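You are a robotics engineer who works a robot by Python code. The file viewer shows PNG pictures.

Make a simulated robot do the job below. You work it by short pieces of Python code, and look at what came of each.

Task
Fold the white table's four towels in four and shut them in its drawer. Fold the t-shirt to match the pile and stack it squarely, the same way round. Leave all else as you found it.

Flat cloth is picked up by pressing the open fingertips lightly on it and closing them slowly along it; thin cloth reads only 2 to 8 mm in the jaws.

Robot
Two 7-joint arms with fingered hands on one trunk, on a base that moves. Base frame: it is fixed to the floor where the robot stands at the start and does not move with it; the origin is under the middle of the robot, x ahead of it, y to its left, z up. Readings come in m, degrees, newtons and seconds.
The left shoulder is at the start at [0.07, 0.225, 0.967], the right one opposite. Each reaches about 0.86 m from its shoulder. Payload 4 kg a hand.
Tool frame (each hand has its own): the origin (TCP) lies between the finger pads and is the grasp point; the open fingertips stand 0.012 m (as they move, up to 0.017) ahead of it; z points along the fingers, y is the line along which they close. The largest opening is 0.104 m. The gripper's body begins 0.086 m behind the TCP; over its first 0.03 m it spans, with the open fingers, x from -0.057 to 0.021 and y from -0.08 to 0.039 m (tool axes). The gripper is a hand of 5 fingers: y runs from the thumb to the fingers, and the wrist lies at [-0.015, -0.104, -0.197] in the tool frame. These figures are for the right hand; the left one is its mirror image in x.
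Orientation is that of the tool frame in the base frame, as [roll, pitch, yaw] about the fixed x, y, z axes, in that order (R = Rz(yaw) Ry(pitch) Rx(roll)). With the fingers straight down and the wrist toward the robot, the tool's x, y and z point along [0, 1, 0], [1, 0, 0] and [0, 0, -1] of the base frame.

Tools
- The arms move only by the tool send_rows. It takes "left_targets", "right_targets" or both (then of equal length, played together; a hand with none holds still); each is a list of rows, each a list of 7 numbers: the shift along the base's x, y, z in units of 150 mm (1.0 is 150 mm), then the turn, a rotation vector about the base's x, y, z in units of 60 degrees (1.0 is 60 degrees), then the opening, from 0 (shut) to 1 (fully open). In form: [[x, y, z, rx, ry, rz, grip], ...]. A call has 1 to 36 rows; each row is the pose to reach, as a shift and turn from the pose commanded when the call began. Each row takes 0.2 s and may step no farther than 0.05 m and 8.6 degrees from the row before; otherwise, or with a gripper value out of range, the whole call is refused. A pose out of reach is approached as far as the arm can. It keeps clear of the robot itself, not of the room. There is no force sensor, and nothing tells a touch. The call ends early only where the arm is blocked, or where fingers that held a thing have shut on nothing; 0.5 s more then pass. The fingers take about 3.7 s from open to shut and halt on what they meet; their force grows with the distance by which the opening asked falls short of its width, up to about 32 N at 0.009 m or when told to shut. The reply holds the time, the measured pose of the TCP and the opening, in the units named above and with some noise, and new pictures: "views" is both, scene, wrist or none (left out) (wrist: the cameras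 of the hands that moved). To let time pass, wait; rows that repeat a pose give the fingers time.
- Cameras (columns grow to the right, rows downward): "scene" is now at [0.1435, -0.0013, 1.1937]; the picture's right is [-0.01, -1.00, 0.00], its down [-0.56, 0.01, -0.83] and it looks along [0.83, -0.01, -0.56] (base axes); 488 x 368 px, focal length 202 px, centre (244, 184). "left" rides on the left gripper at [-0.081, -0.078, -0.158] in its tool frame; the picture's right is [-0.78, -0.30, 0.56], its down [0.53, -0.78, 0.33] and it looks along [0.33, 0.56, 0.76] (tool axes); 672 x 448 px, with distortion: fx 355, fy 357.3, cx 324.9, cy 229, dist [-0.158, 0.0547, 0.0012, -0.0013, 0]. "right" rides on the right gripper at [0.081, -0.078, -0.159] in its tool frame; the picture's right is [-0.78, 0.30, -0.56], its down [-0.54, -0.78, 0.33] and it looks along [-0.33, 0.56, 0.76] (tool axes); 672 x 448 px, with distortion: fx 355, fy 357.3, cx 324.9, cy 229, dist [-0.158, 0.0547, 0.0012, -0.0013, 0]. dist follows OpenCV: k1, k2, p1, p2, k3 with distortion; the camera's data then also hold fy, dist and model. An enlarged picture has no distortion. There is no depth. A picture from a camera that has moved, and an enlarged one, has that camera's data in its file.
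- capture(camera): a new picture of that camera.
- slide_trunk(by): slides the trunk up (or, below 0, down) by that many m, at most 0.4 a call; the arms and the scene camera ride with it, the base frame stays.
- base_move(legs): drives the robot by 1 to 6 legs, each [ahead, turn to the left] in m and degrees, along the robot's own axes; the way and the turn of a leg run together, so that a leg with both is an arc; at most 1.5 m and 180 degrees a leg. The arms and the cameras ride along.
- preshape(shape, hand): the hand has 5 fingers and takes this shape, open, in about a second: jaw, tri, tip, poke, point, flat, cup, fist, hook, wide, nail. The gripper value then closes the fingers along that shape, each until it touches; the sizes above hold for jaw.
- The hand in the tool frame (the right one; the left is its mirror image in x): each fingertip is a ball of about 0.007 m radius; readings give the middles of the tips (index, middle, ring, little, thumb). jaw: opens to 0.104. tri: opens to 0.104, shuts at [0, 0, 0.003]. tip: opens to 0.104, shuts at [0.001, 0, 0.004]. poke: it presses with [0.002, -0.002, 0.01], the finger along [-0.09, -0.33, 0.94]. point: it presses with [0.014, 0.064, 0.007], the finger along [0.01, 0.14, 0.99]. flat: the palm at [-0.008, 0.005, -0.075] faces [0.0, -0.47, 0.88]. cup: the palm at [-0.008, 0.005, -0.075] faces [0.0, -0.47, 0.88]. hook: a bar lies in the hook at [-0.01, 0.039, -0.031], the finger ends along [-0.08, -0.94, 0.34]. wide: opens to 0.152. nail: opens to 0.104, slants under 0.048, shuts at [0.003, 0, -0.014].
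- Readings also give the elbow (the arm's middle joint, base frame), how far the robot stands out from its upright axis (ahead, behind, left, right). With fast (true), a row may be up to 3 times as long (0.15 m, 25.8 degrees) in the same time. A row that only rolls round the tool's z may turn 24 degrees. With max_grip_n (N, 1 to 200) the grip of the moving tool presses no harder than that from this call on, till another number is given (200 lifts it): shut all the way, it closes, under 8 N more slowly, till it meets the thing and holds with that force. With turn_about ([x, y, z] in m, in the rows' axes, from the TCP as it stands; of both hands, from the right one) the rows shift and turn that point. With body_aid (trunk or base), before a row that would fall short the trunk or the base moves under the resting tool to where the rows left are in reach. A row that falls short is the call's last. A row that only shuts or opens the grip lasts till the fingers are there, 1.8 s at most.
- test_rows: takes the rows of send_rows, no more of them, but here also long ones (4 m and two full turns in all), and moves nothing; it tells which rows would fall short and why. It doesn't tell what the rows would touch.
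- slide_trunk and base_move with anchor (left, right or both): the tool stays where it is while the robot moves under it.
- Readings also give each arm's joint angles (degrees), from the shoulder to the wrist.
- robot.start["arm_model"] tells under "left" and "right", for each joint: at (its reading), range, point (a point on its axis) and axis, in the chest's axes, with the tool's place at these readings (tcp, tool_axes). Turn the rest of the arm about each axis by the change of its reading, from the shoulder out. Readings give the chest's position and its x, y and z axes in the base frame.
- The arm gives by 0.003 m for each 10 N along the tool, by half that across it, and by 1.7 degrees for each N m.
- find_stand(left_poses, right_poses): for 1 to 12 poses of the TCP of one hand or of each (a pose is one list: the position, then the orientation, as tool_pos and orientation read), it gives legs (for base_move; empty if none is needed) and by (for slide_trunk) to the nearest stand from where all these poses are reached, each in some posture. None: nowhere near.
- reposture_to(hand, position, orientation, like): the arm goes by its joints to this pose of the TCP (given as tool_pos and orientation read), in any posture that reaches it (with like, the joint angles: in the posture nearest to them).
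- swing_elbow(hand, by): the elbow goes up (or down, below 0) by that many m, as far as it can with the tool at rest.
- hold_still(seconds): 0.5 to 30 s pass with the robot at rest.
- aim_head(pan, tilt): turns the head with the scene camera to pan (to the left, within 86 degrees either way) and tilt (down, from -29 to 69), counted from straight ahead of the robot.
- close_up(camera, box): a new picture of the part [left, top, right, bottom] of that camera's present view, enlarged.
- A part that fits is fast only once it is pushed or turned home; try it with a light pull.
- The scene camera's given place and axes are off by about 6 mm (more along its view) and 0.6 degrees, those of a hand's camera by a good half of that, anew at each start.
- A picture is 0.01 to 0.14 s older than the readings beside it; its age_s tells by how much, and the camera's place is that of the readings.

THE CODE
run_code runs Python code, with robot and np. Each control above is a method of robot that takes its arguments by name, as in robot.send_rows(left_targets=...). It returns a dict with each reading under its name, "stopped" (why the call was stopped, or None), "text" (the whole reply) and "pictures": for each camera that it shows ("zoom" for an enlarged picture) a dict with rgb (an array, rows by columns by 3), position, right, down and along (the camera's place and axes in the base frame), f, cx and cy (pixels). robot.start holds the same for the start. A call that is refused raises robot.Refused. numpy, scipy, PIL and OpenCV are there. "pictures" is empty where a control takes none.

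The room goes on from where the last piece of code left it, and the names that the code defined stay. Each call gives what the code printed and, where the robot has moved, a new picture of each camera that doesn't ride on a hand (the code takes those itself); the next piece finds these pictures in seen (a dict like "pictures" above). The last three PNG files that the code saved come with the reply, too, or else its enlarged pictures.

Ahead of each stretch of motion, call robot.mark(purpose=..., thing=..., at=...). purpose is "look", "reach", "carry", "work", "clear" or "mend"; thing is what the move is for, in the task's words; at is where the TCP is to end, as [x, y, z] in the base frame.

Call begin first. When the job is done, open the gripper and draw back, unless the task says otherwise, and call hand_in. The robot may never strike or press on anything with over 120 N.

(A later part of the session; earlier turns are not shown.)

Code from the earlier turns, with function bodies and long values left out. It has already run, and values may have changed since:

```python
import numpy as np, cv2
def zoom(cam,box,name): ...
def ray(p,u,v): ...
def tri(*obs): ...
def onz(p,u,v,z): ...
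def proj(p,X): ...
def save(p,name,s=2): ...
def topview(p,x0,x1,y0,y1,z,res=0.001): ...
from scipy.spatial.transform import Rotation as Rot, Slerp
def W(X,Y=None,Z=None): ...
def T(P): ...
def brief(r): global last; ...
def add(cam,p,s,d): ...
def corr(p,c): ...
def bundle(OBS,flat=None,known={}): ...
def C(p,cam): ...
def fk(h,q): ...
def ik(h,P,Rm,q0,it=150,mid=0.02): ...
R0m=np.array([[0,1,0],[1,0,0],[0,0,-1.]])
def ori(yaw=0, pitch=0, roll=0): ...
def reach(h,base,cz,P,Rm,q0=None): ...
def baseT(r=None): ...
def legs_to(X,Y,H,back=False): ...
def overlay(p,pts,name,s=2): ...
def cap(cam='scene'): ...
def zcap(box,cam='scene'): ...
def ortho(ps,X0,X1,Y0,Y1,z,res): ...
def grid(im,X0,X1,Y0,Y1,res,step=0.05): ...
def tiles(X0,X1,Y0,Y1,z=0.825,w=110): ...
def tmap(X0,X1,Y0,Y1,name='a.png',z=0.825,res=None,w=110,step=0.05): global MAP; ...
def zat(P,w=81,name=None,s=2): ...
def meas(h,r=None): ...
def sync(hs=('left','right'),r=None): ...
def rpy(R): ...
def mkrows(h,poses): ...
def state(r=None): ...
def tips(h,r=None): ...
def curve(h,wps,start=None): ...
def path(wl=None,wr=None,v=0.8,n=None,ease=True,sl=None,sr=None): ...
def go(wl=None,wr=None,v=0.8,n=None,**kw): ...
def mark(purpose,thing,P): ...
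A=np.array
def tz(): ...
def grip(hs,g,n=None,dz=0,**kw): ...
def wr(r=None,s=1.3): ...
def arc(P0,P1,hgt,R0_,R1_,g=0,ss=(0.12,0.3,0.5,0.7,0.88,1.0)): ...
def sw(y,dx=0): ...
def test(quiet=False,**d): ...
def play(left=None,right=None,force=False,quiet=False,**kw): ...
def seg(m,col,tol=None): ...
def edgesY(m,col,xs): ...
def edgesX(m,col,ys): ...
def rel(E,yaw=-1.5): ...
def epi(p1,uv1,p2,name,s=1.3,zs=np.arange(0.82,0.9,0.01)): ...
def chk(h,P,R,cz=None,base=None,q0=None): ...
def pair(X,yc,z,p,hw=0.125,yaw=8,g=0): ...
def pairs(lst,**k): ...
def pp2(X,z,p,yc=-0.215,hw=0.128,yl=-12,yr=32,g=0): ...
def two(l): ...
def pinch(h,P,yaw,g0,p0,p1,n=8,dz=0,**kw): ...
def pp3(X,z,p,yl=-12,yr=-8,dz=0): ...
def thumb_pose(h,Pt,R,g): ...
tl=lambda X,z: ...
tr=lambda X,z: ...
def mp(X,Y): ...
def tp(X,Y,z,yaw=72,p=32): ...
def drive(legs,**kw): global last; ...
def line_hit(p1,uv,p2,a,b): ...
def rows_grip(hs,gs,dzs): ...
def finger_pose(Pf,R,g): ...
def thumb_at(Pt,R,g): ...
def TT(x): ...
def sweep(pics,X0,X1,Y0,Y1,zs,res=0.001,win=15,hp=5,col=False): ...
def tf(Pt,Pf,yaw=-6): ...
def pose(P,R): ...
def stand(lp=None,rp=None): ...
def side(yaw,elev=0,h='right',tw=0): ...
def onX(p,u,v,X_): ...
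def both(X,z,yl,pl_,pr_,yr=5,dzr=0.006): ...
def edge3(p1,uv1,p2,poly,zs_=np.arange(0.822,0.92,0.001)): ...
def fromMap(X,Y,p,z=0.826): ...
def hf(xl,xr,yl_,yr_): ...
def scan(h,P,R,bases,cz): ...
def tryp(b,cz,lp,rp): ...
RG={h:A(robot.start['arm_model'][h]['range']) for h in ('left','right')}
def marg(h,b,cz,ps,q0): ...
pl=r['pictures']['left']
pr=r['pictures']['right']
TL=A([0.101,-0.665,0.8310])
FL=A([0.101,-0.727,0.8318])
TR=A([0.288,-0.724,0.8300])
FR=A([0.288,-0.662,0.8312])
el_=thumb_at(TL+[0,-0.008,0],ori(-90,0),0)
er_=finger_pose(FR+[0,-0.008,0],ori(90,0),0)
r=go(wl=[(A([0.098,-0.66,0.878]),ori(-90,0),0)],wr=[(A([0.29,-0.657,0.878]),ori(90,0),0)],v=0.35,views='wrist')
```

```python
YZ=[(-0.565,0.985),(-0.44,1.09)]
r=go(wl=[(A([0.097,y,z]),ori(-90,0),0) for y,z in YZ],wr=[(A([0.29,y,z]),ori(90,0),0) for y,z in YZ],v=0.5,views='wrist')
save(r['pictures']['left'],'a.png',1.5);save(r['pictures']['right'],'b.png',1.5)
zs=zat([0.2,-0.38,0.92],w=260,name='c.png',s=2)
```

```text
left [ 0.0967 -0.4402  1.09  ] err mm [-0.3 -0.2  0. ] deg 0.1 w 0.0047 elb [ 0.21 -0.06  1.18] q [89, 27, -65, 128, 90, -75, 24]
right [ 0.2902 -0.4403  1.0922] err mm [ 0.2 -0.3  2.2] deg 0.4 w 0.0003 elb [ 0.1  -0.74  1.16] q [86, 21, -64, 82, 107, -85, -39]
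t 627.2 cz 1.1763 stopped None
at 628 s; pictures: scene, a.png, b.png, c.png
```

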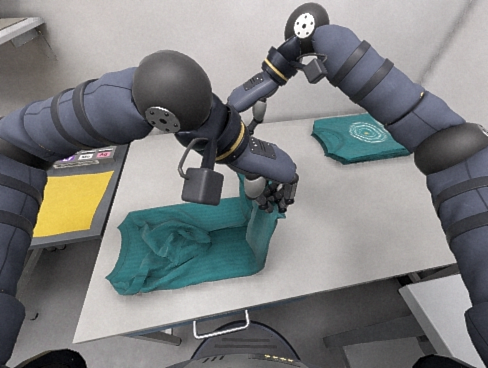

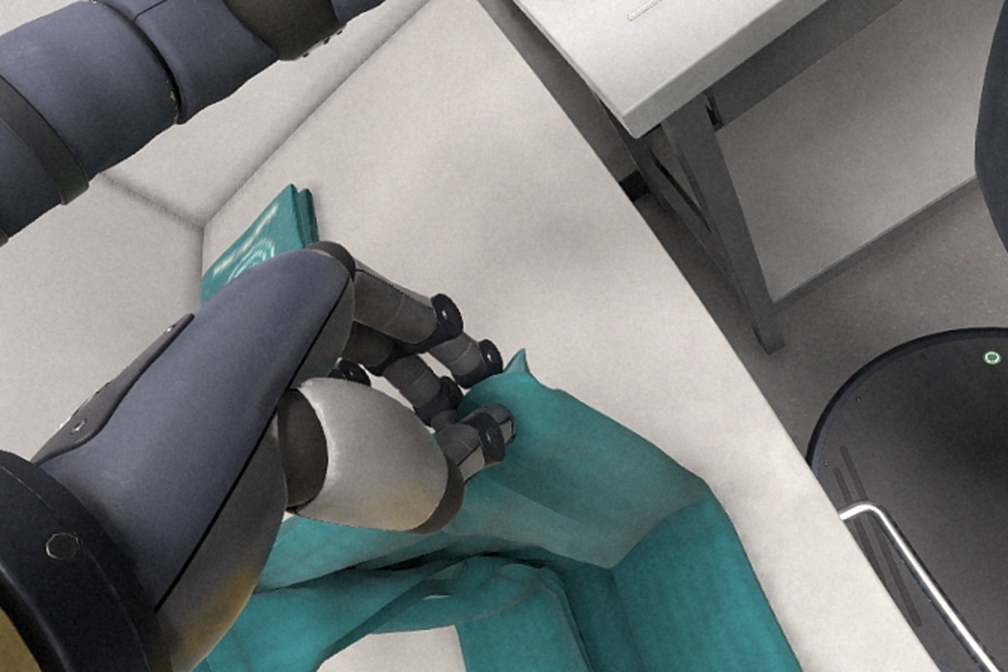

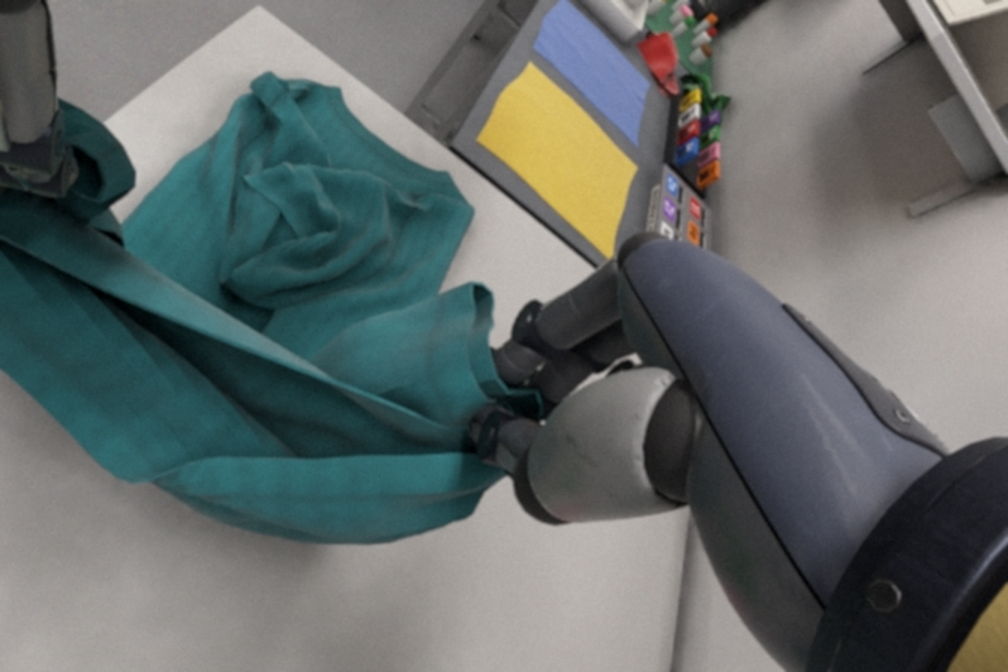

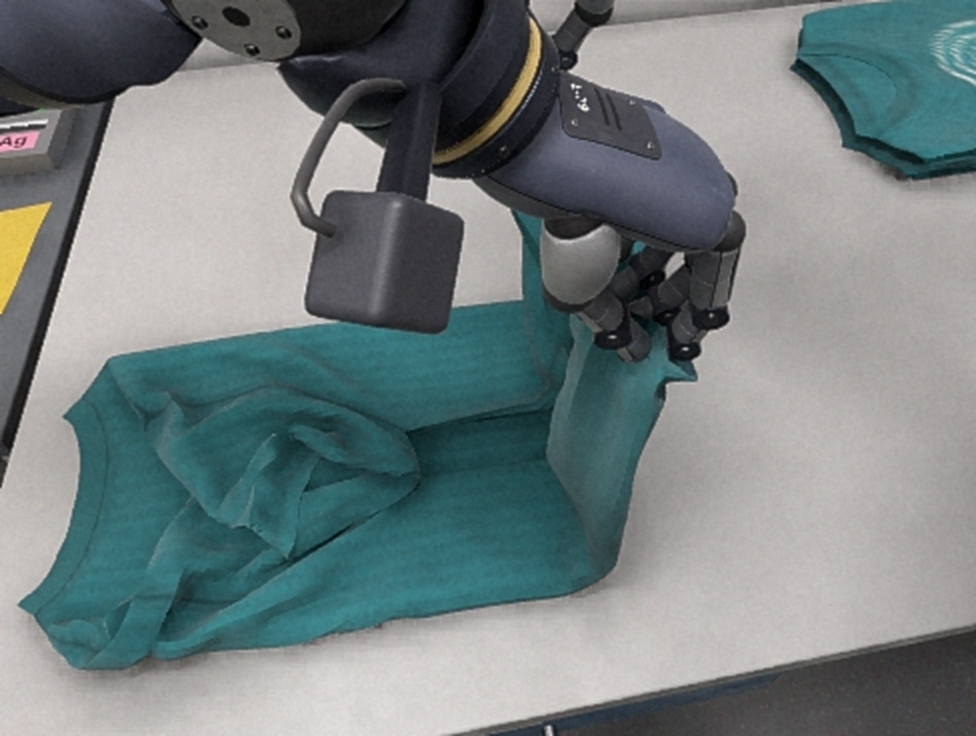

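```python
b=baseT()
for H in (b[2],5,22):
    for h,P,R in (('left',A([0.097,-0.385,1.10]),ori(-90,0)),('right',A([0.29,-0.385,1.10]),ori(90,0))):
        chk(h,P,R,base=[b[0],b[1],H])
r=go(wl=[(A([0.097,-0.385,1.10]),ori(-90,0),0)],wr=[(A([0.29,-0.385,1.10]),ori(90,0),0)],v=0.5)
r=drive([[0,33]],anchor='both');state()
r=robot.aim_head(pan=-5,tilt=52);last=r
zs=zat([0.2,-0.28,0.9],w=260,name='c.png',s=2)
```

```text
left [ 0.097 -0.385  1.1  ] e 0.0 [ 88.  37. -60. 134.  97. -77.  20.] [ 0.2  -0.01  1.18]
right [ 0.29  -0.385  1.1  ] e 0.0 [ 88.  14. -65.  79. 105. -83. -34.] [ 0.12 -0.7   1.18]
left [ 0.097 -0.385  1.1  ] e 0.0 [ 89.  20. -65. 122.  97. -75.   9.] [0.14 0.01 1.18]
right [ 0.29  -0.385  1.1  ] e 0.0 [ 85.  38. -62.  97. 105. -82. -25.] [ 0.16 -0.73  1.16]
left [ 0.097 -0.385  1.1  ] e 0.0 [ 90.   2. -67. 108. 100. -75.  -4.] [0.07 0.01 1.18]
right [ 0.29  -0.385  1.1  ] e 0.0 [ 80.  65. -55. 111. 109. -81. -20.] [ 0.18 -0.74  1.16]
left [ 0.0969 -0.3854  1.0997] err mm [-0.1 -0.4 -0.3] deg 0.1 w 0.0047 elb [ 0.19 -0.01  1.18] q [88, 37, -60, 134, 97, -77, 20]
right [ 0.2903 -0.385   1.1018] err mm [0.3 0.  1.8] deg 0.4 w 0.0003 elb [ 0.11 -0.7   1.18] q [89, 14, -66, 79, 105, -83, -35]
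t 629.6 cz 1.1773 stopped None
base [-0.2191 -0.3462 22.6   ] stopped None
left [ 0.0967 -0.3842  1.0993] err mm [0. 0. 0.] deg 0.0 w 0.0017 elb [0.07 0.   1.18] q [88, 1, -67, 108, 99, -75, -4]
right [ 0.2907 -0.3827  1.1018] err mm [0. 0. 0.] deg 0.0 w 0.0003 elb [ 0.18 -0.74  1.16] q [79, 65, -54, 111, 109, -81, -20]
t 635.3 cz 1.1794 stopped None
at 637 s; pictures: scene, c.png
```

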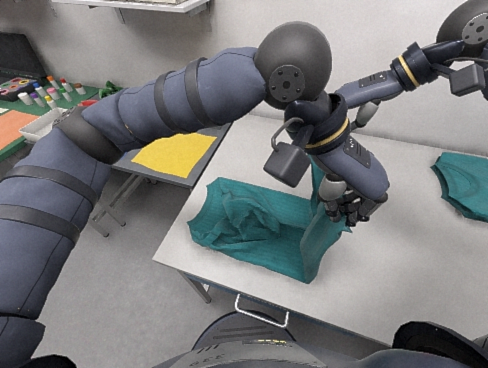

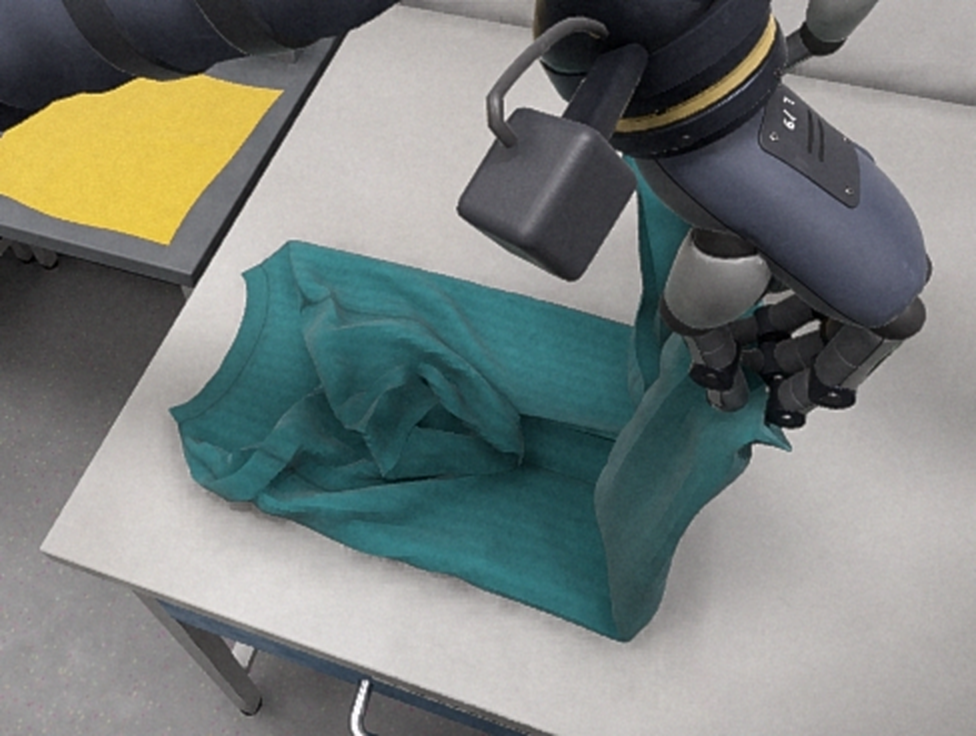

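```python
mark('work','t-shirt half fold',[0.097,-0.11,0.865])
YZ=[(-0.28,1.035,6),(-0.17,0.935,14)]
r=go(wl=[(A([0.097,y,z]),ori(-90,p_),0) for y,z,p_ in YZ],wr=[(A([0.288,y,z]),ori(90,-p_),0) for y,z,p_ in YZ],v=0.5,views='wrist')
save(r['pictures']['left'],'a.png',1.5);save(r['pictures']['right'],'b.png',1.5)
tmap(-0.03,0.46,-0.55,0.05,'c.png',z=0.83)
```

```text
left [ 0.0964 -0.1699  0.9344] err mm [-0.6  0.1 -0.6] deg 0.2 w 0.0017 elb [-0.13  0.17  1.04] q [54, 43, -61, 116, 106, -69, -52]
right [ 0.2881 -0.1705  0.9351] err mm [ 0.1 -0.5  0.1] deg 0.3 w 0.0003 elb [ 0.25 -0.53  1.11] q [76, 25, -75, 90, 79, -76, -6]
t 639.6 cz 1.1802 stopped None
at 642 s; pictures: scene, a.png, b.png, c.png
```

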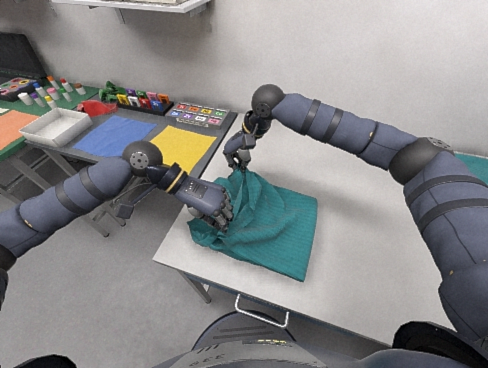

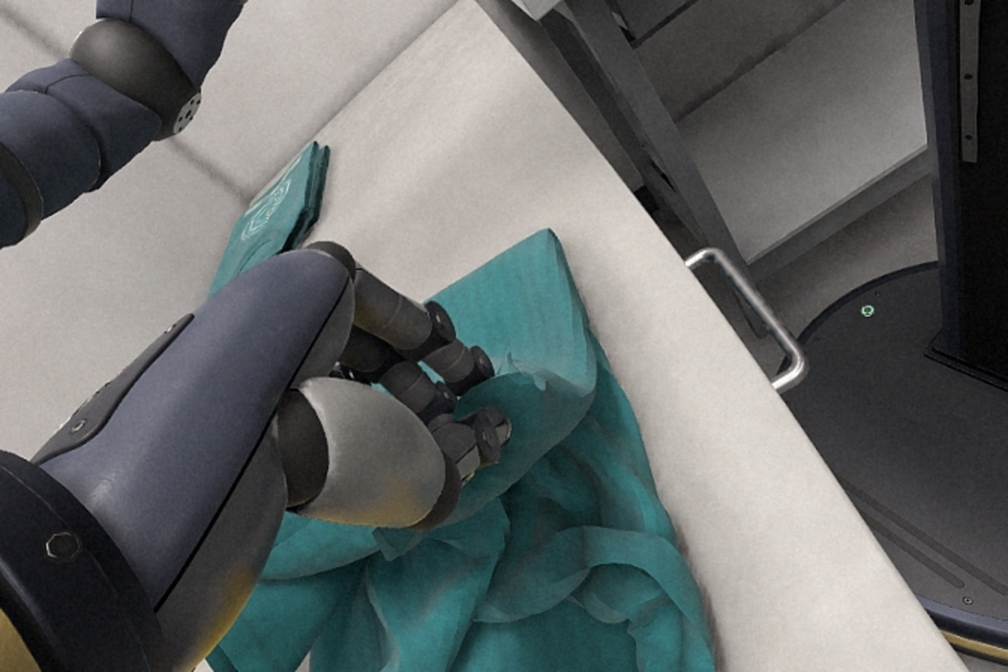

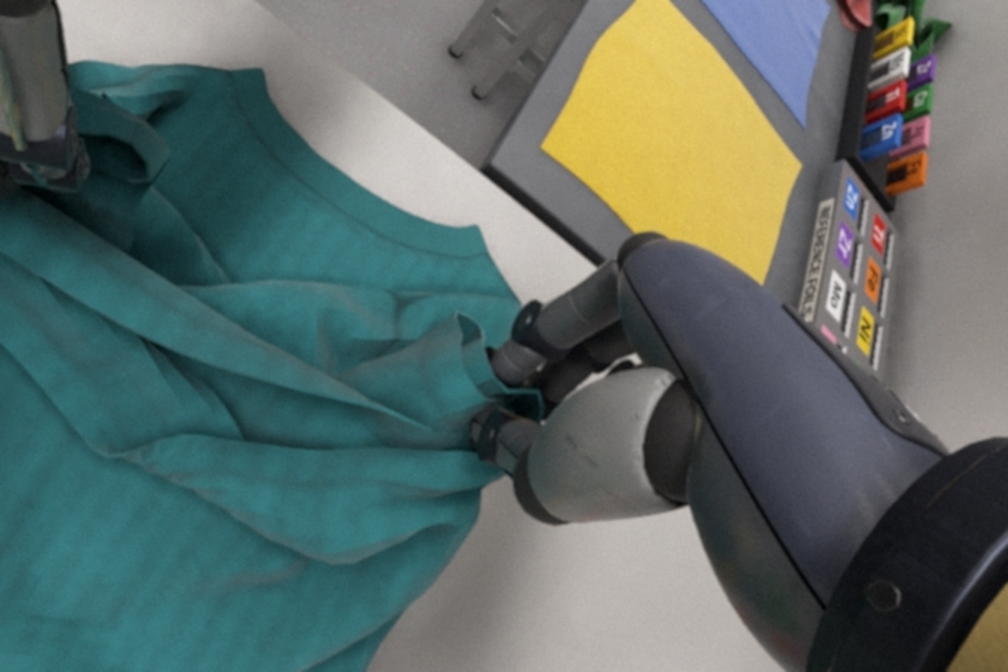

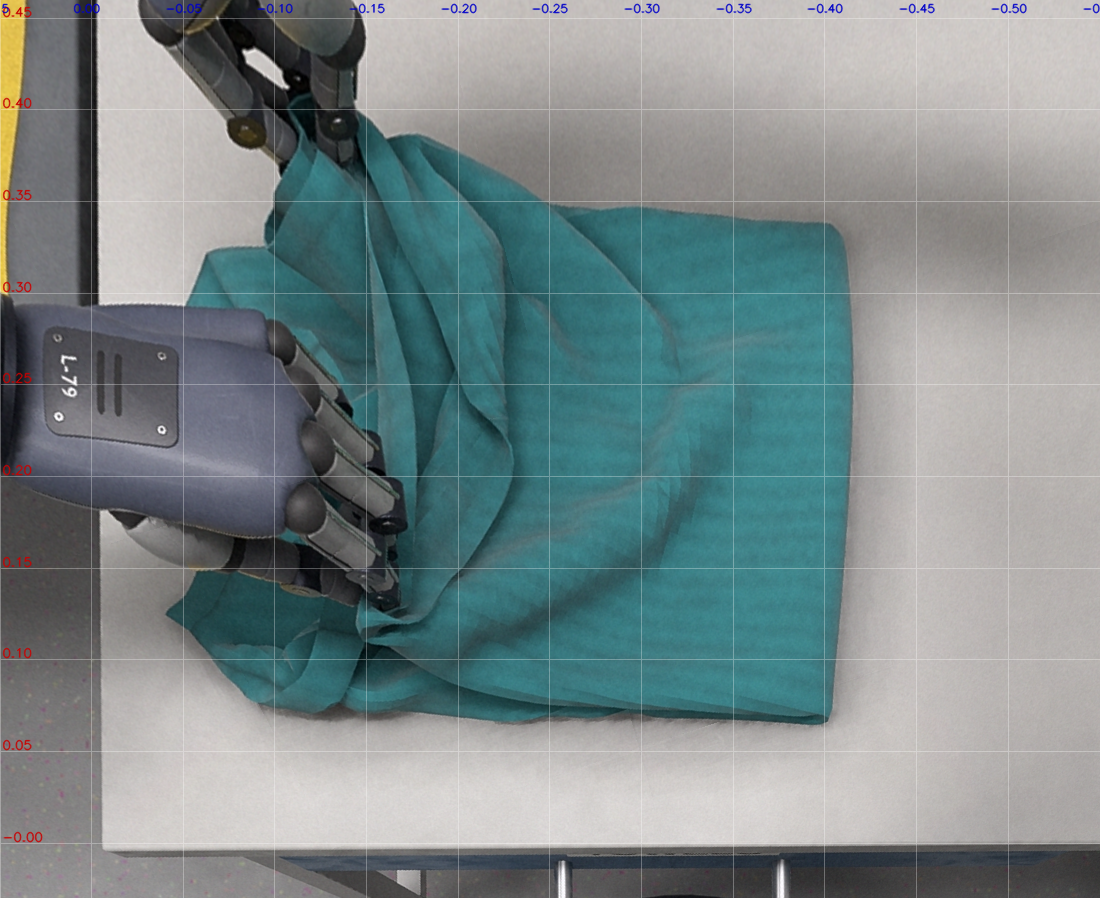

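```python
r=go(wl=[(A([0.09,-0.125,0.897]),ori(-90,18),0),(A([0.087,-0.098,0.868]),ori(-90,22),0)],wr=[(A([0.294,-0.122,0.895]),ori(90,-24),0),(A([0.297,-0.092,0.86]),ori(90,-34),0)],v=0.35,views='wrist')
save(r['pictures']['left'],'a.png',1.5);save(r['pictures']['right'],'b.png',1.5)
tmap(-0.03,0.46,-0.55,0.05,'c.png',z=0.835)
```

```text
left [ 0.0868 -0.0979  0.868 ] err mm [-0.2  0.1  0. ] deg 0.3 w 0.0017 elb [-0.19  0.18  1.02] q [42, 51, -57, 104, 118, -71, -79]
right [ 0.2964 -0.0926  0.8598] err mm [-0.6 -0.6 -0.2] deg 0.3 w 0.0003 elb [ 0.21 -0.36  1.11] q [77, -5, -84, 46, 77, -84, -16]
t 643.6 cz 1.1794 stopped None
at 644 s; pictures: scene, a.png, b.png, c.png
```

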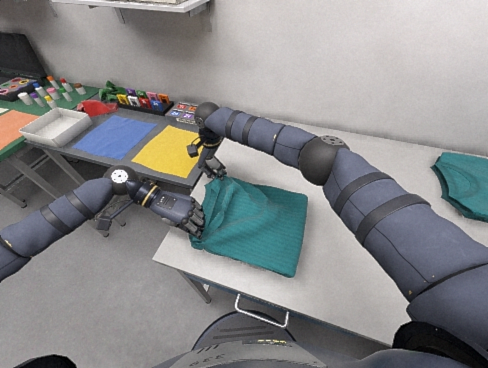

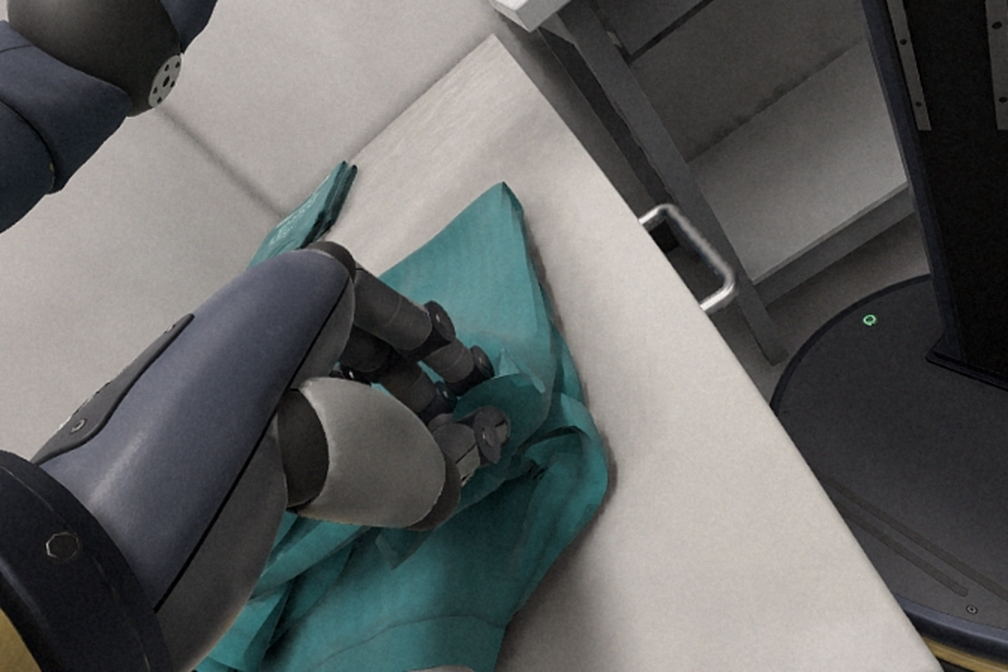

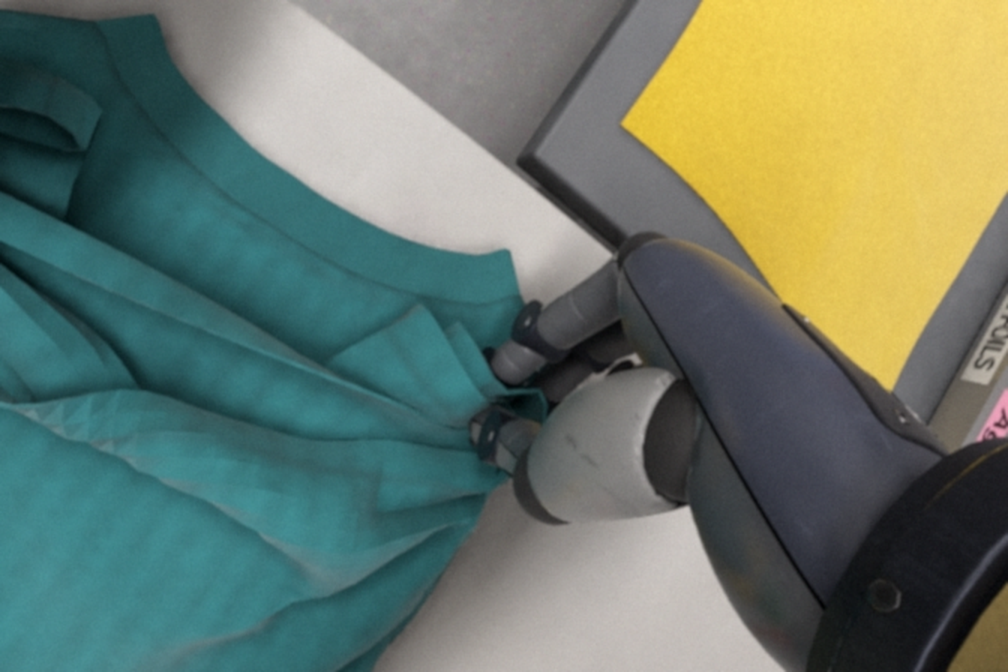

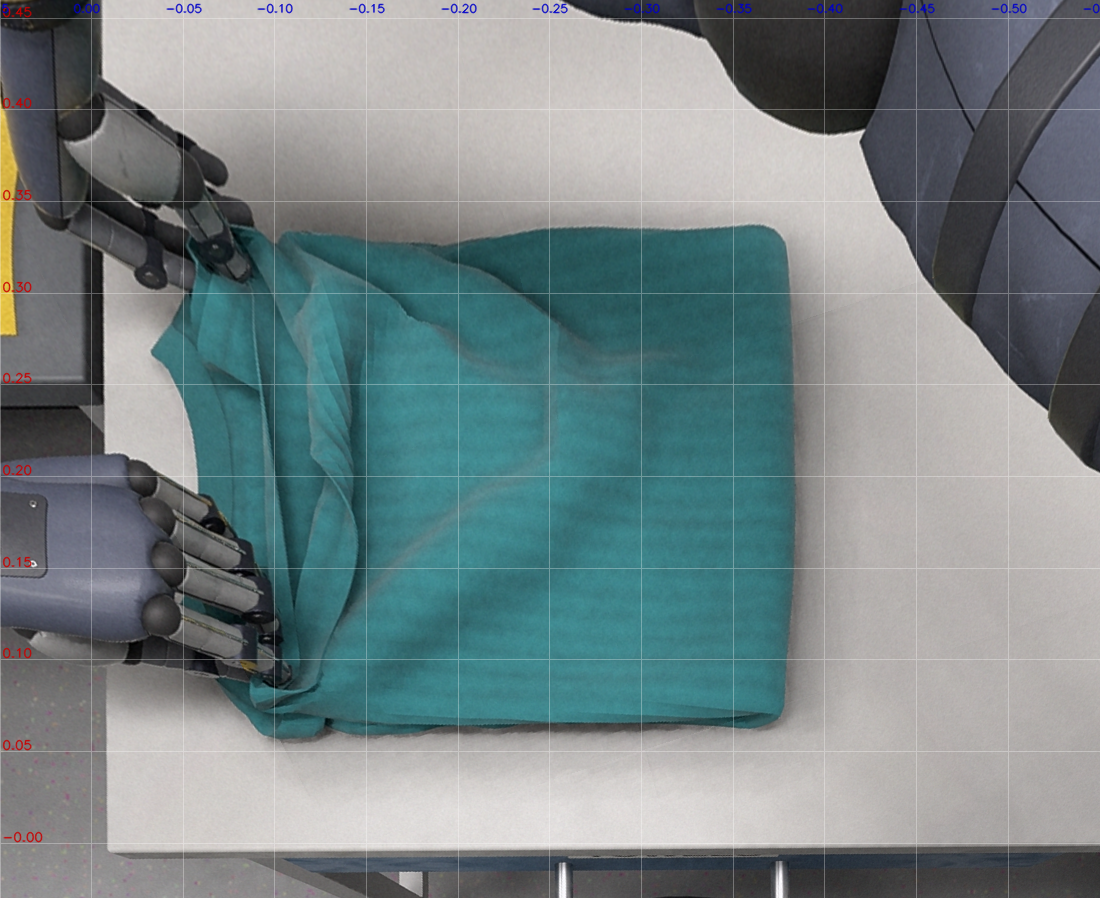

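```python
mark('clear','t-shirt hem',[0.09,-0.08,0.94])
wl=[(A([0.087,-0.098,0.871]),ori(-90,22),0.22),(A([0.087,-0.085,0.895]),ori(-90,16),0.38),(A([0.085,-0.08,0.945]),ori(-80,4),0.5)]
wr_=[(A([0.297,-0.092,0.865]),ori(90,-34),0.22),(A([0.297,-0.08,0.89]),ori(90,-26),0.38),(A([0.297,-0.10,0.945]),ori(90,-8),0.5)]
r=go(wl=wl,wr=wr_,n=12,views='wrist')
save(r['pictures']['left'],'a.png',1.5);save(r['pictures']['right'],'b.png',1.5)
tmap(-0.03,0.46,-0.55,0.05,'c.png',z=0.835)
```

```text
left [ 0.0846 -0.0807  0.9449] err mm [-0.4 -0.7 -0.1] deg 0.2 w 0.0504 elb [-0.18  0.2   1.08] q [57, 56, -59, 120, 105, -72, -47]
right [ 0.2974 -0.1005  0.945 ] err mm [ 0.4 -0.5 -0. ] deg 0.1 w 0.051 elb [ 0.25 -0.48  1.11] q [76, 16, -73, 79, 79, -71, -8]
t 646.7 cz 1.1793 stopped None
at 647 s; pictures: scene, a.png, b.png, c.png
```

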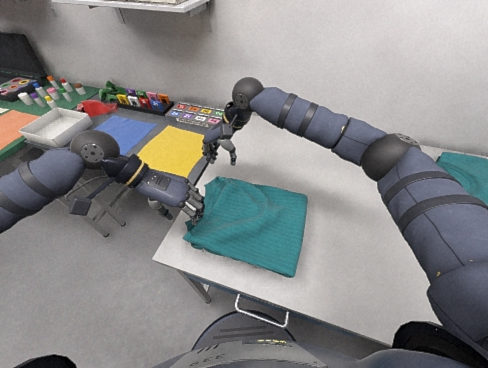

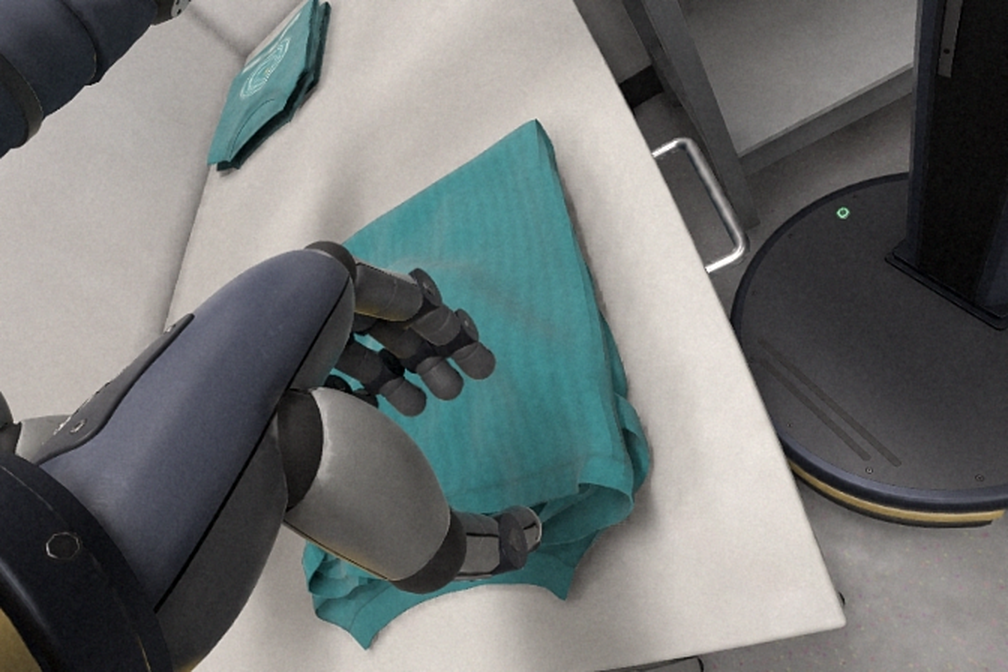

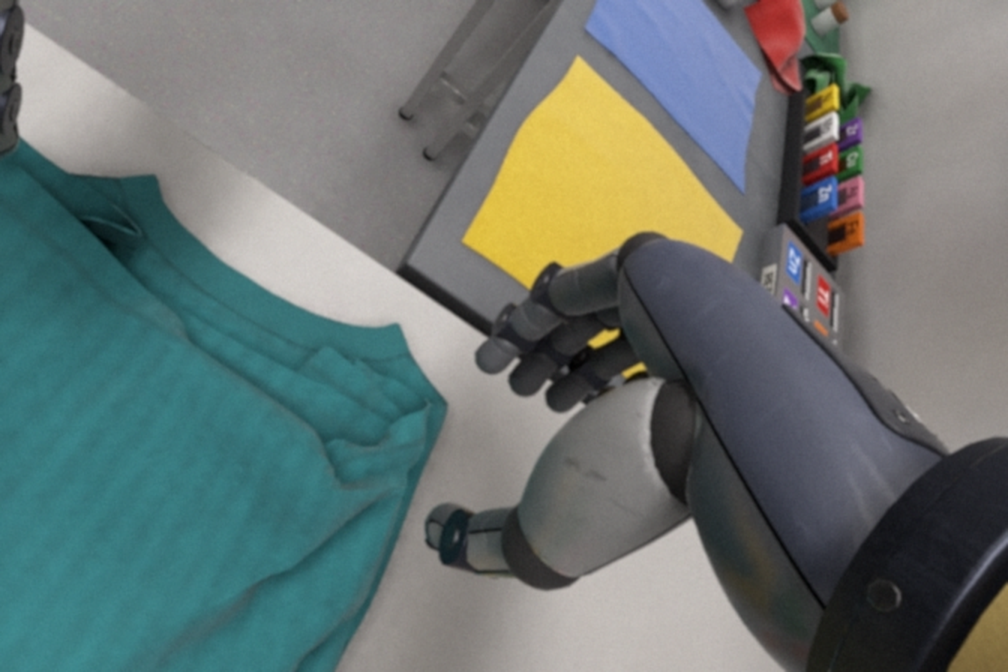

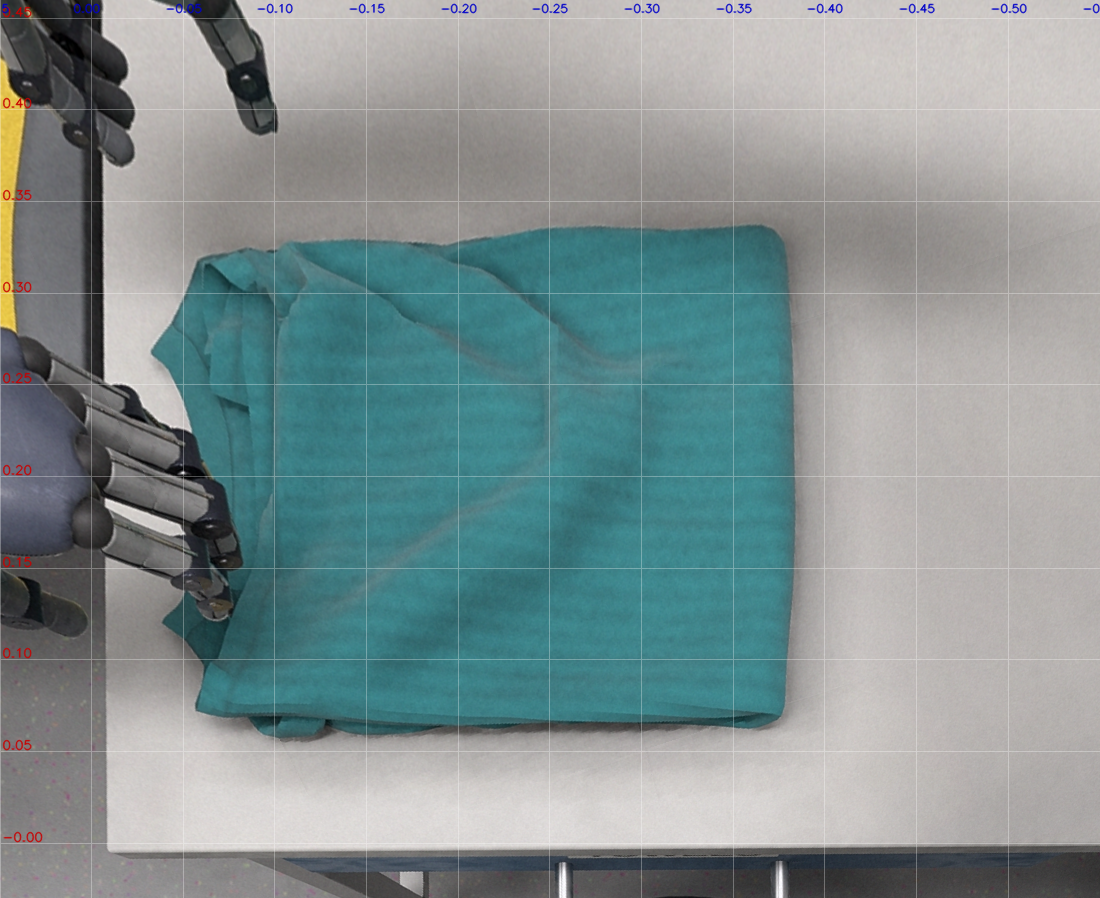

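```python
b=baseT();print(b,last['chest position'])
for H in (22.6,35,45):
    print('H',H)
    bb=[b[0],b[1],H]
    q=last['left_joint angles']
    for P,R in [((0.085,-0.08,0.945),ori(-40,0)),((0.085,-0.08,0.945),ori(0,0)),((0.085,-0.08,0.945),ori(45,0))]:
        q,e,el=reach('left',bb,1.18,A(P),R,q)
    for P,R in [((0.092,-0.085,0.835),ori(90,0,-7)),((0.092,-0.2,0.99),ori(90,5,-7)),((0.092,-0.33,1.13),ori(90,20,-7)),((0.092,-0.33,1.22),ori(90,30,-7))]:
        q=chk('left',A(P),R,base=bb,q0=q)
    q=last['right_joint angles']
    for P,R in [((0.30,-0.085,0.835),ori(90,0,7)),((0.30,-0.2,0.99),ori(90,5,7)),((0.30,-0.33,1.13),ori(90,20,7)),((0.30,-0.33,1.22),ori(90,30,7))]:
        q=chk('right',A(P),R,base=bb,q0=q)
print('landing')
for H,cz in ((-55,1.25),(-65,1.25),(-55,1.18)):
    bb=[-0.04,-0.525,H];print(bb,cz)
    q=None
    for P,R in [((0.655,-1.13,1.20),ori(-80,45,-7)),((0.655,-1.0,1.06),ori(-85,35,-7)),((0.655,-0.85,0.885),ori(-90,30,-7))]:
        q=chk('left',A(P),R,base=bb,cz=cz,q0=q)
    q=None
    for P,R in [((0.45,-1.13,1.20),ori(-90,45,7)),((0.45,-1.0,1.06),ori(-90,35,7)),((0.45,-0.85,0.885),ori(-90,30,7))]:
        q=chk('right',A(P),R,base=bb,cz=cz,q0=q)
```

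```text
[-0.2191 -0.3462 22.6   ] [0.4937, -0.1215, 1.1793]
H 22.6
left [ 0.092 -0.085  0.835] e 0.01 [  76.   25. -107.  123.   54. -113.  170.] [-0.01  0.11  1.1 ]
left [ 0.092 -0.2    0.99 ] e 0.004 [ 150.  -21. -124.  119.  125.  -69.  170.] [-0.04 -0.17  1.43]
left [ 0.092 -0.33   1.13 ] e 0.045 [ 145.  -21.  -97.   97.  125. -113.  169.] [-0.03 -0.17  1.42]
left [ 0.092 -0.33   1.22 ] e 0.059 [ 168.  -21. -102.   92.  132. -113.  148.] [-0.13 -0.21  1.47]
right [ 0.3   -0.085  0.835] e 0.0 [ 63.  15. -72.  69.  82. -57. -21.] [ 0.23 -0.48  1.04]
right [ 0.3  -0.2   0.99] e 0.0 [ 70.  38. -62.  96.  92. -67. -14.] [ 0.24 -0.6   1.09]
right [ 0.3  -0.33  1.13] e 0.0 [ 68.  61. -44. 105. 118. -69. -25.] [ 0.19 -0.73  1.13]
right [ 0.3  -0.33  1.22] e 0.0 [ 74.  60. -39. 101. 124. -70. -23.] [ 0.2  -0.72  1.15]
H 35
left [ 0.092 -0.085  0.835] e 0.0 [  76.   11. -106.  114.   52. -113.  163.] [-0.06  0.09  1.09]
left [ 0.092 -0.2    0.99 ] e 0.025 [ 107.  -13. -100.  107.   91. -113.  170.] [ 0.01 -0.02  1.27]
left [ 0.092 -0.33   1.13 ] e 0.08 [ 144.  -21.  -88.   98.  117. -113.  164.] [-0.07 -0.13  1.42]
left [ 0.092 -0.33   1.22 ] e 0.08 [ 167.  -21.  -92.   91.  125. -113.  145.] [-0.16 -0.2   1.47]
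right [ 0.3   -0.085  0.835] e 0.0 [ 60.  35. -70.  84.  80. -54. -12.] [ 0.27 -0.49  1.04]
right [ 0.3  -0.2   0.99] e 0.0 [ 65.  59. -59. 108.  95. -62. -10.] [ 0.27 -0.62  1.11]
right [ 0.3  -0.33  1.13] e 0.0 [ 63.  88. -44. 114. 131. -61. -31.] [ 0.18 -0.74  1.18]
right [ 0.3  -0.33  1.22] e 0.0 [ 69.  87. -38. 109. 138. -63. -29.] [ 0.19 -0.74  1.18]
H 45
left [ 0.092 -0.085  0.835] e 0.0 [  73.    1. -104.  107.   47. -113.  153.] [-0.1   0.08  1.08]
left [ 0.092 -0.2    0.99 ] e 0.003 [ 106.  -21.  -98.  105.   87. -113.  170.] [-0.03 -0.03  1.26]
left [ 0.092 -0.33   1.13 ] e 0.108 [ 143.  -21.  -81.  100.  112. -113.  159.] [-0.11 -0.11  1.42]
left [ 0.092 -0.33   1.22 ] e 0.097 [ 168.  -21.  -83.   91.  120. -113.  142.] [-0.19 -0.19  1.47]
right [ 0.3   -0.085  0.835] e 0.0 [ 56.  51. -68.  94.  80. -49.  -7.] [ 0.29 -0.5   1.06]
right [ 0.3  -0.2   0.99] e 0.0 [ 60.  77. -58. 116. 100. -55. -10.] [ 0.27 -0.62  1.14]
right [ 0.3  -0.33  1.13] e 0.0 [ 67. 110. -55. 118. 144. -56. -43.] [ 0.15 -0.74  1.23]
right [ 0.3  -0.33  1.22] e 0.0 [ 72. 109. -48. 113. 151. -60. -40.] [ 0.15 -0.74  1.22]
landing
[-0.04, -0.525, -55] 1.25
left [ 0.655 -1.13   1.2  ] e 0.026 [ 89.  11. -30.   4. 106. -41. -72.] [ 0.43 -0.68  1.23]
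left [ 0.655 -1.     1.06 ] e 0.027 [ 79.  21. -28.   4. 104. -57. -79.] [ 0.45 -0.64  1.21]
left [ 0.655 -0.85   0.885] e 0.03 [ 60.  30. -19.   4. 109. -70. -99.] [ 0.46 -0.57  1.12]
right [ 0.45 -1.13  1.2 ] e 0.002 [ 91. -21. -90.  30.   9. -81.  93.] [ 0.1  -0.88  1.26]
right [ 0.45 -1.    1.06] e 0.015 [ 80. -21. -94.  49.  12. -98. 106.] [ 0.09 -0.87  1.17]
right [ 0.45  -0.85   0.885] e 0.085 [  54.  -21.  -96.   56.   -5. -105.  115.] [ 0.06 -0.82  1.05]
[-0.04, -0.525, -65] 1.25
left [ 0.655 -1.13   1.2  ] e 0.0 [ 79.  33. -42.  32. 108. -37. -53.] [ 0.47 -0.68  1.21]
left [ 0.655 -1.     1.06 ] e 0.0 [ 54.  53. -39.  58. 115. -39. -51.] [ 0.5  -0.54  1.14]
left [ 0.655 -0.85   0.885] e 0.0 [ 22.  57. -23.  56. 136. -47. -82.] [ 0.48 -0.46  1.09]
right [ 0.45 -1.13  1.2 ] e 0.068 [ 89. -21. -86.  40.   5. -81.  93.] [ 0.04 -0.9   1.27]
right [ 0.45 -1.    1.06] e 0.097 [ 74. -21. -86.  55.   0. -98. 100.] [ 0.03 -0.89  1.19]
right [ 0.45  -0.85   0.885] e 0.139 [  43.  -21.  -88.   61.  -25. -100.  102.] [ 0.01 -0.83  1.05]
[-0.04, -0.525, -55] 1.18
left [ 0.655 -1.13   1.2  ] e 0.031 [ 95.  11. -36.   4. 104. -42. -64.] [ 0.43 -0.68  1.2 ]
left [ 0.655 -1.     1.06 ] e 0.032 [ 86.  21. -33.   4. 103. -60. -71.] [ 0.45 -0.65  1.18]
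left [ 0.655 -0.85   0.885] e 0.05 [ 67.  32. -23.   4. 106. -74. -92.] [ 0.48 -0.58  1.09]
right [ 0.45 -1.13  1.2 ] e 0.006 [ 99. -21. -90.  29.  16. -80.  88.] [ 0.1  -0.88  1.23]
right [ 0.45 -1.    1.06] e 0.01 [  85.  -21.  -86.   51.   10. -101.   98.] [ 0.1  -0.88  1.18]
right [ 0.45  -0.85   0.885] e 0.077 [  55.  -21.  -84.   63.  -14. -110.  104.] [ 0.08 -0.85  1.03]
at 647 s; pictures: none, as the robot has not moved
```

```python
from scipy.optimize import least_squares
def ypr(R):
    M=R@R0m.T   # Rz(yaw) Ry(-pitch) Rx(roll)
    y,p_,r_=Rot.from_matrix(M).as_euler('ZYX',degrees=True);return y,-p_,r_
def soft(h,b,cz,P,yaw,pitch,roll,q0,wy=1.0,wp=0.4,wr=1.0,mg=8,q4min=28):
    Rb=Rot.from_euler('z',b[2],degrees=True).as_matrix();o=A([b[0],b[1],cz])
    lo=RG[h][:,0]+mg;hi=RG[h][:,1]-mg;lo[3]=q4min
    def f(q):
        p,R,pts,ax=fk(h,q);y,p_,r_=ypr(Rb@R)
        return np.r_[(Rb@p+o-P)*5000,wy*((y-yaw+180)%360-180),wp*(p_-pitch),wr*(r_-roll),0.01*(q-q0)]
    s=least_squares(f,np.clip(q0,lo+0.1,hi-0.1),bounds=(lo,hi),max_nfev=60)
    p,R,pts,ax=fk(h,s.x)
    return s.x,np.linalg.norm(Rb@p+o-P),np.round(ypr(Rb@R)),(Rb@pts[3]+o).round(2)
for bb,cz in (([-0.055,-0.52,-45],1.2),([-0.055,-0.52,-55],1.2),([-0.055,-0.52,-62],1.2),([-0.055,-0.52,-55],1.3),([-0.02,-0.525,-40],1.2)):
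    print(bb,cz)
    q=A([80,30,-42,35,108,-37,-53.])
    for P,pt in [((0.655,-1.11,1.19),50),((0.655,-1.0,1.07),40),((0.655,-0.85,0.885),25)]:
        q,e,o,el=soft('left',bb,cz,A(P),-90,pt,-7,q);print(' L',P,round(e,3),o,q.round(0),el)
    q=A([85,-10,-90,45,10,-80,95.])
    for P,pt in [((0.45,-1.11,1.19),50),((0.45,-1.0,1.07),40),((0.45,-0.85,0.885),25)]:
        q,e,o,el=soft('right',bb,cz,A(P),-90,pt,7,q);print(' R',P,round(e,3),o,q.round(0),el)
```

```text
[-0.055, -0.52, -45] 1.2
 L (0.655, -1.11, 1.19) 0.007 [-66.  61.  15.] [ 76. -12.  12.  28.  25.  -6. -47.] [ 0.33 -0.68  1.14]
 L (0.655, -1.0, 1.07) 0.0 [-84.  45.  -2.] [ 72.   3.  24.  28.  53. -57. -74.] [ 0.4  -0.62  1.11]
 L (0.655, -0.85, 0.885) 0.0 [-90.  25.  -7.] [ 58.  13.  21.  30.  51. -75. -77.] [ 0.41 -0.55  1.05]
 R (0.45, -1.11, 1.19) 0.0 [-90.  50.   7.] [ 92.  -6. -86.  48.   1. -93.  91.] [ 0.1  -0.92  1.21]
 R (0.45, -1.0, 1.07) 0.0 [-90.  40.   7.] [  81.  -11.  -86.   57.    3. -106.   99.] [ 0.12 -0.9   1.15]
 R (0.45, -0.85, 0.885) 0.0 [-86.  11.  11.] [ 69. -15. -90.  61.  21. -99. 119.] [ 0.12 -0.86  1.09]
[-0.055, -0.52, -55] 1.2
 L (0.655, -1.11, 1.19) 0.0 [-79.  58.   2.] [ 80.  19. -38.  28. 118. -24. -74.] [ 0.43 -0.65  1.16]
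 L (0.655, -1.0, 1.07) 0.0 [-90.  40.  -7.] [ 75.  31. -43.  28. 120. -54. -69.] [ 0.46 -0.59  1.14]
 L (0.655, -0.85, 0.885) 0.0 [-90.  25.  -7.] [ 50.  48. -44.  49. 122. -51. -69.] [ 0.47 -0.46  1.06]
 R (0.45, -1.11, 1.19) 0.0 [-85.  52.  12.] [ 93. -15. -90.  44.   4. -79.  95.] [ 0.07 -0.9   1.22]
 R (0.45, -1.0, 1.07) 0.0 [-83.  35.  14.] [ 85. -15. -90.  60.  11. -91. 103.] [ 0.07 -0.9   1.17]
 R (0.45, -0.85, 0.885) 0.0 [-79.  -1.  23.] [ 69. -15. -90.  65.  28. -79. 118.] [ 0.05 -0.89  1.09]
[-0.055, -0.52, -62] 1.2
 L (0.655, -1.11, 1.19) 0.0 [-84.  55.  -2.] [ 80.  29. -35.  28. 117. -37. -71.] [ 0.45 -0.66  1.16]
 L (0.655, -1.0, 1.07) 0.0 [-90.  40.  -7.] [ 66.  45. -39.  43. 119. -51. -62.] [ 0.48 -0.57  1.12]
 L (0.655, -0.85, 0.885) 0.0 [-90.  25.  -7.] [ 38.  59. -36.  56. 127. -49. -69.] [ 0.48 -0.46  1.07]
 R (0.45, -1.11, 1.19) 0.0 [-77.  54.  18.] [ 92. -15. -90.  49.  -1. -65. 101.] [ 0.02 -0.91  1.21]
 R (0.45, -1.0, 1.07) 0.0 [-75.  38.  21.] [ 82. -15. -90.  65.   6. -76. 105.] [ 0.02 -0.91  1.16]
 R (0.45, -0.85, 0.885) 0.0 [-67.  18.  31.] [ 57. -15. -90.  70.  -4. -65. 113.] [-0.   -0.87  1.03]
[-0.055, -0.52, -55] 1.3
 L (0.655, -1.11, 1.19) 0.0 [-78.  53.   4.] [ 73.  18. -39.  28. 121. -20. -80.] [ 0.42 -0.65  1.22]
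 L (0.655, -1.0, 1.07) 0.0 [-87.  40.  -5.] [ 65.  30. -41.  28. 126. -46. -80.] [ 0.45 -0.58  1.19]
 L (0.655, -0.85, 0.885) 0.0 [-89.  24.  -6.] [ 48.  37. -40.  28. 124. -53. -87.] [ 0.45 -0.51  1.13]
 R (0.45, -1.11, 1.19) 0.0 [-85.  48.  12.] [ 83. -15. -90.  43.  -3. -78. 101.] [ 0.07 -0.9   1.26]
 R (0.45, -1.0, 1.07) 0.0 [-82.  32.  15.] [ 73. -15. -90.  56.   3. -84. 107.] [ 0.06 -0.89  1.21]
 R (0.45, -0.85, 0.885) 0.0 [-76.   1.  26.] [ 55. -15. -90.  56.  11. -65. 118.] [ 0.03 -0.86  1.12]
[-0.02, -0.525, -40] 1.2
 L (0.655, -1.11, 1.19) 0.003 [-67.  61.  13.] [ 86.  -2. -75.  28. 139.  14. -73.] [ 0.41 -0.63  1.18]
 L (0.655, -1.0, 1.07) 0.0 [-86.  43.  -4.] [ 81.  15. -73.  28. 149. -38. -77.] [ 0.47 -0.55  1.15]
 L (0.655, -0.85, 0.885) 0.0 [-90.  25.  -7.] [ 69.  31. -80.  41. 144. -45. -76.] [ 0.49 -0.46  1.1 ]
 R (0.45, -1.11, 1.19) 0.0 [-90.  50.   7.] [  94.   10.  -91.   71.    7. -105.   94.] [ 0.11 -0.98  1.23]
 R (0.45, -1.0, 1.07) 0.0 [-89.  36.   8.] [ 101.    1. -112.   78.   41. -107.  122.] [ 0.15 -0.94  1.26]
 R (0.45, -0.85, 0.885) 0.0 [-90.  23.   7.] [  81.  -15. -114.   68.   44. -107.  138.] [ 0.19 -0.86  1.14]
at 647 s; pictures: none, as the robot has not moved
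```

```python
for bb,cz in (([-0.08,-0.45,55],1.2),([-0.09,-0.44,45],1.2),([-0.12,-0.42,45],1.2),([-0.10,-0.43,55],1.25)):
    print(bb,cz)
    q=A([70,20,-100,100,40,-90,130.])
    for P,pt in [((0.092,-0.085,0.835),0),((0.092,-0.085,1.0),15),((0.092,-0.06,1.22),40)]:
        q,e,o,el=soft('left',bb,cz,A(P),88,pt,-7,q,wp=1 if pt==0 else 0.3,mg=10);print(' L',P,round(e,3),o,q.round(0),el)
    q=A([60,35,-70,84,80,-54,-12.])
    for P,pt in [((0.30,-0.085,0.835),0),((0.30,-0.085,1.0),15),((0.30,-0.06,1.22),40)]:
        q,e,o,el=soft('right',bb,cz,A(P),92,pt,7,q,wp=1 if pt==0 else 0.3,mg=10);print(' R',P,round(e,3),o,q.round(0),el)
```

```text
[-0.08, -0.45, 55] 1.2
 L (0.092, -0.085, 0.835) 0.0 [88. -0. -7.] [  70.   24. -108.  125.   31. -105.  141.] [-0.15  0.04  1.09]
 L (0.092, -0.085, 1.0) 0.0 [89.  7. -5.] [ 108.   15. -109.  134.   68. -105.  152.] [-0.1   0.03  1.29]
 L (0.092, -0.06, 1.22) 0.0 [88. 40. -7.] [ 151.    8. -110.  134.   82. -105.  143.] [-0.15 -0.11  1.49]
 R (0.3, -0.085, 0.835) 0.0 [92. -0.  7.] [ 49.  44. -68. 104.  54. -52.  23.] [ 0.43 -0.48  1.04]
 R (0.3, -0.085, 1.0) 0.0 [92. 15.  7.] [ 56.  53. -57. 121.  59. -54.  28.] [ 0.46 -0.52  1.09]
 R (0.3, -0.06, 1.22) 0.0 [92. 40.  7.] [ 69.  52. -44. 122.  64. -50.  33.] [ 0.47 -0.5   1.14]
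[-0.09, -0.44, 45] 1.2
 L (0.092, -0.085, 0.835) 0.0 [88. -0. -7.] [  77.   28. -116.  130.   37. -105.  155.] [-0.09  0.07  1.12]
 L (0.092, -0.085, 1.0) 0.0 [92.  2.  1.] [ 110.   22. -109.  134.   81. -105.  155.] [-0.07  0.05  1.3 ]
 L (0.092, -0.06, 1.22) 0.0 [89. 33. -5.] [ 156.   15. -113.  134.   94. -105.  142.] [-0.15 -0.09  1.49]
 R (0.3, -0.085, 0.835) 0.0 [92. -0.  7.] [ 53.  32. -70.  96.  58. -54.  14.] [ 0.4  -0.49  1.03]
 R (0.3, -0.085, 1.0) 0.0 [92. 15.  7.] [ 60.  40. -60. 112.  62. -55.  20.] [ 0.42 -0.52  1.08]
 R (0.3, -0.06, 1.22) 0.0 [92. 40.  7.] [ 71.  38. -46. 115.  66. -50.  24.] [ 0.44 -0.5   1.13]
[-0.12, -0.42, 45] 1.2
 L (0.092, -0.085, 0.835) 0.0 [88. -0. -7.] [  78.   21. -115.  126.   41. -105.  157.] [-0.08  0.08  1.12]
 L (0.092, -0.085, 1.0) 0.0 [88.  7. -5.] [ 111.   14. -111.  134.   76. -105.  162.] [-0.06  0.05  1.31]
 L (0.092, -0.06, 1.22) 0.0 [88. 40. -7.] [ 157.    4. -113.  132.   92. -105.  147.] [-0.14 -0.11  1.5 ]
 R (0.3, -0.085, 0.835) 0.0 [92. -0.  7.] [ 54.  36. -70.  96.  63. -52.   9.] [ 0.38 -0.5   1.04]
 R (0.3, -0.085, 1.0) 0.0 [92. 15.  7.] [ 60.  45. -60. 112.  68. -52.  15.] [ 0.4  -0.53  1.09]
 R (0.3, -0.06, 1.22) 0.0 [92. 40.  7.] [ 71.  44. -46. 114.  74. -47.  19.] [ 0.41 -0.52  1.13]
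[-0.1, -0.43, 55] 1.25
 L (0.092, -0.085, 0.835) 0.0 [88. -0. -7.] [  63.   19. -109.  116.   25. -103.  140.] [-0.15  0.04  1.1 ]
 L (0.092, -0.085, 1.0) 0.0 [88. 11. -7.] [ 104.    4. -117.  131.   61. -105.  162.] [-0.06  0.03  1.32]
 L (0.092, -0.06, 1.22) 0.0 [88. 35. -7.] [ 145.    2. -110.  132.   83. -105.  150.] [-0.12 -0.09  1.52]
 R (0.3, -0.085, 0.835) 0.0 [92. -0.  7.] [ 44.  46. -69. 100.  54. -45.  18.] [ 0.41 -0.49  1.08]
 R (0.3, -0.085, 1.0) 0.0 [92. 15.  7.] [ 50.  58. -59. 119.  58. -45.  24.] [ 0.43 -0.53  1.13]
 R (0.3, -0.06, 1.22) 0.0 [92. 40.  7.] [ 61.  60. -45. 125.  63. -40.  30.] [ 0.45 -0.53  1.18]
at 647 s; pictures: none, as the robot has not moved
```

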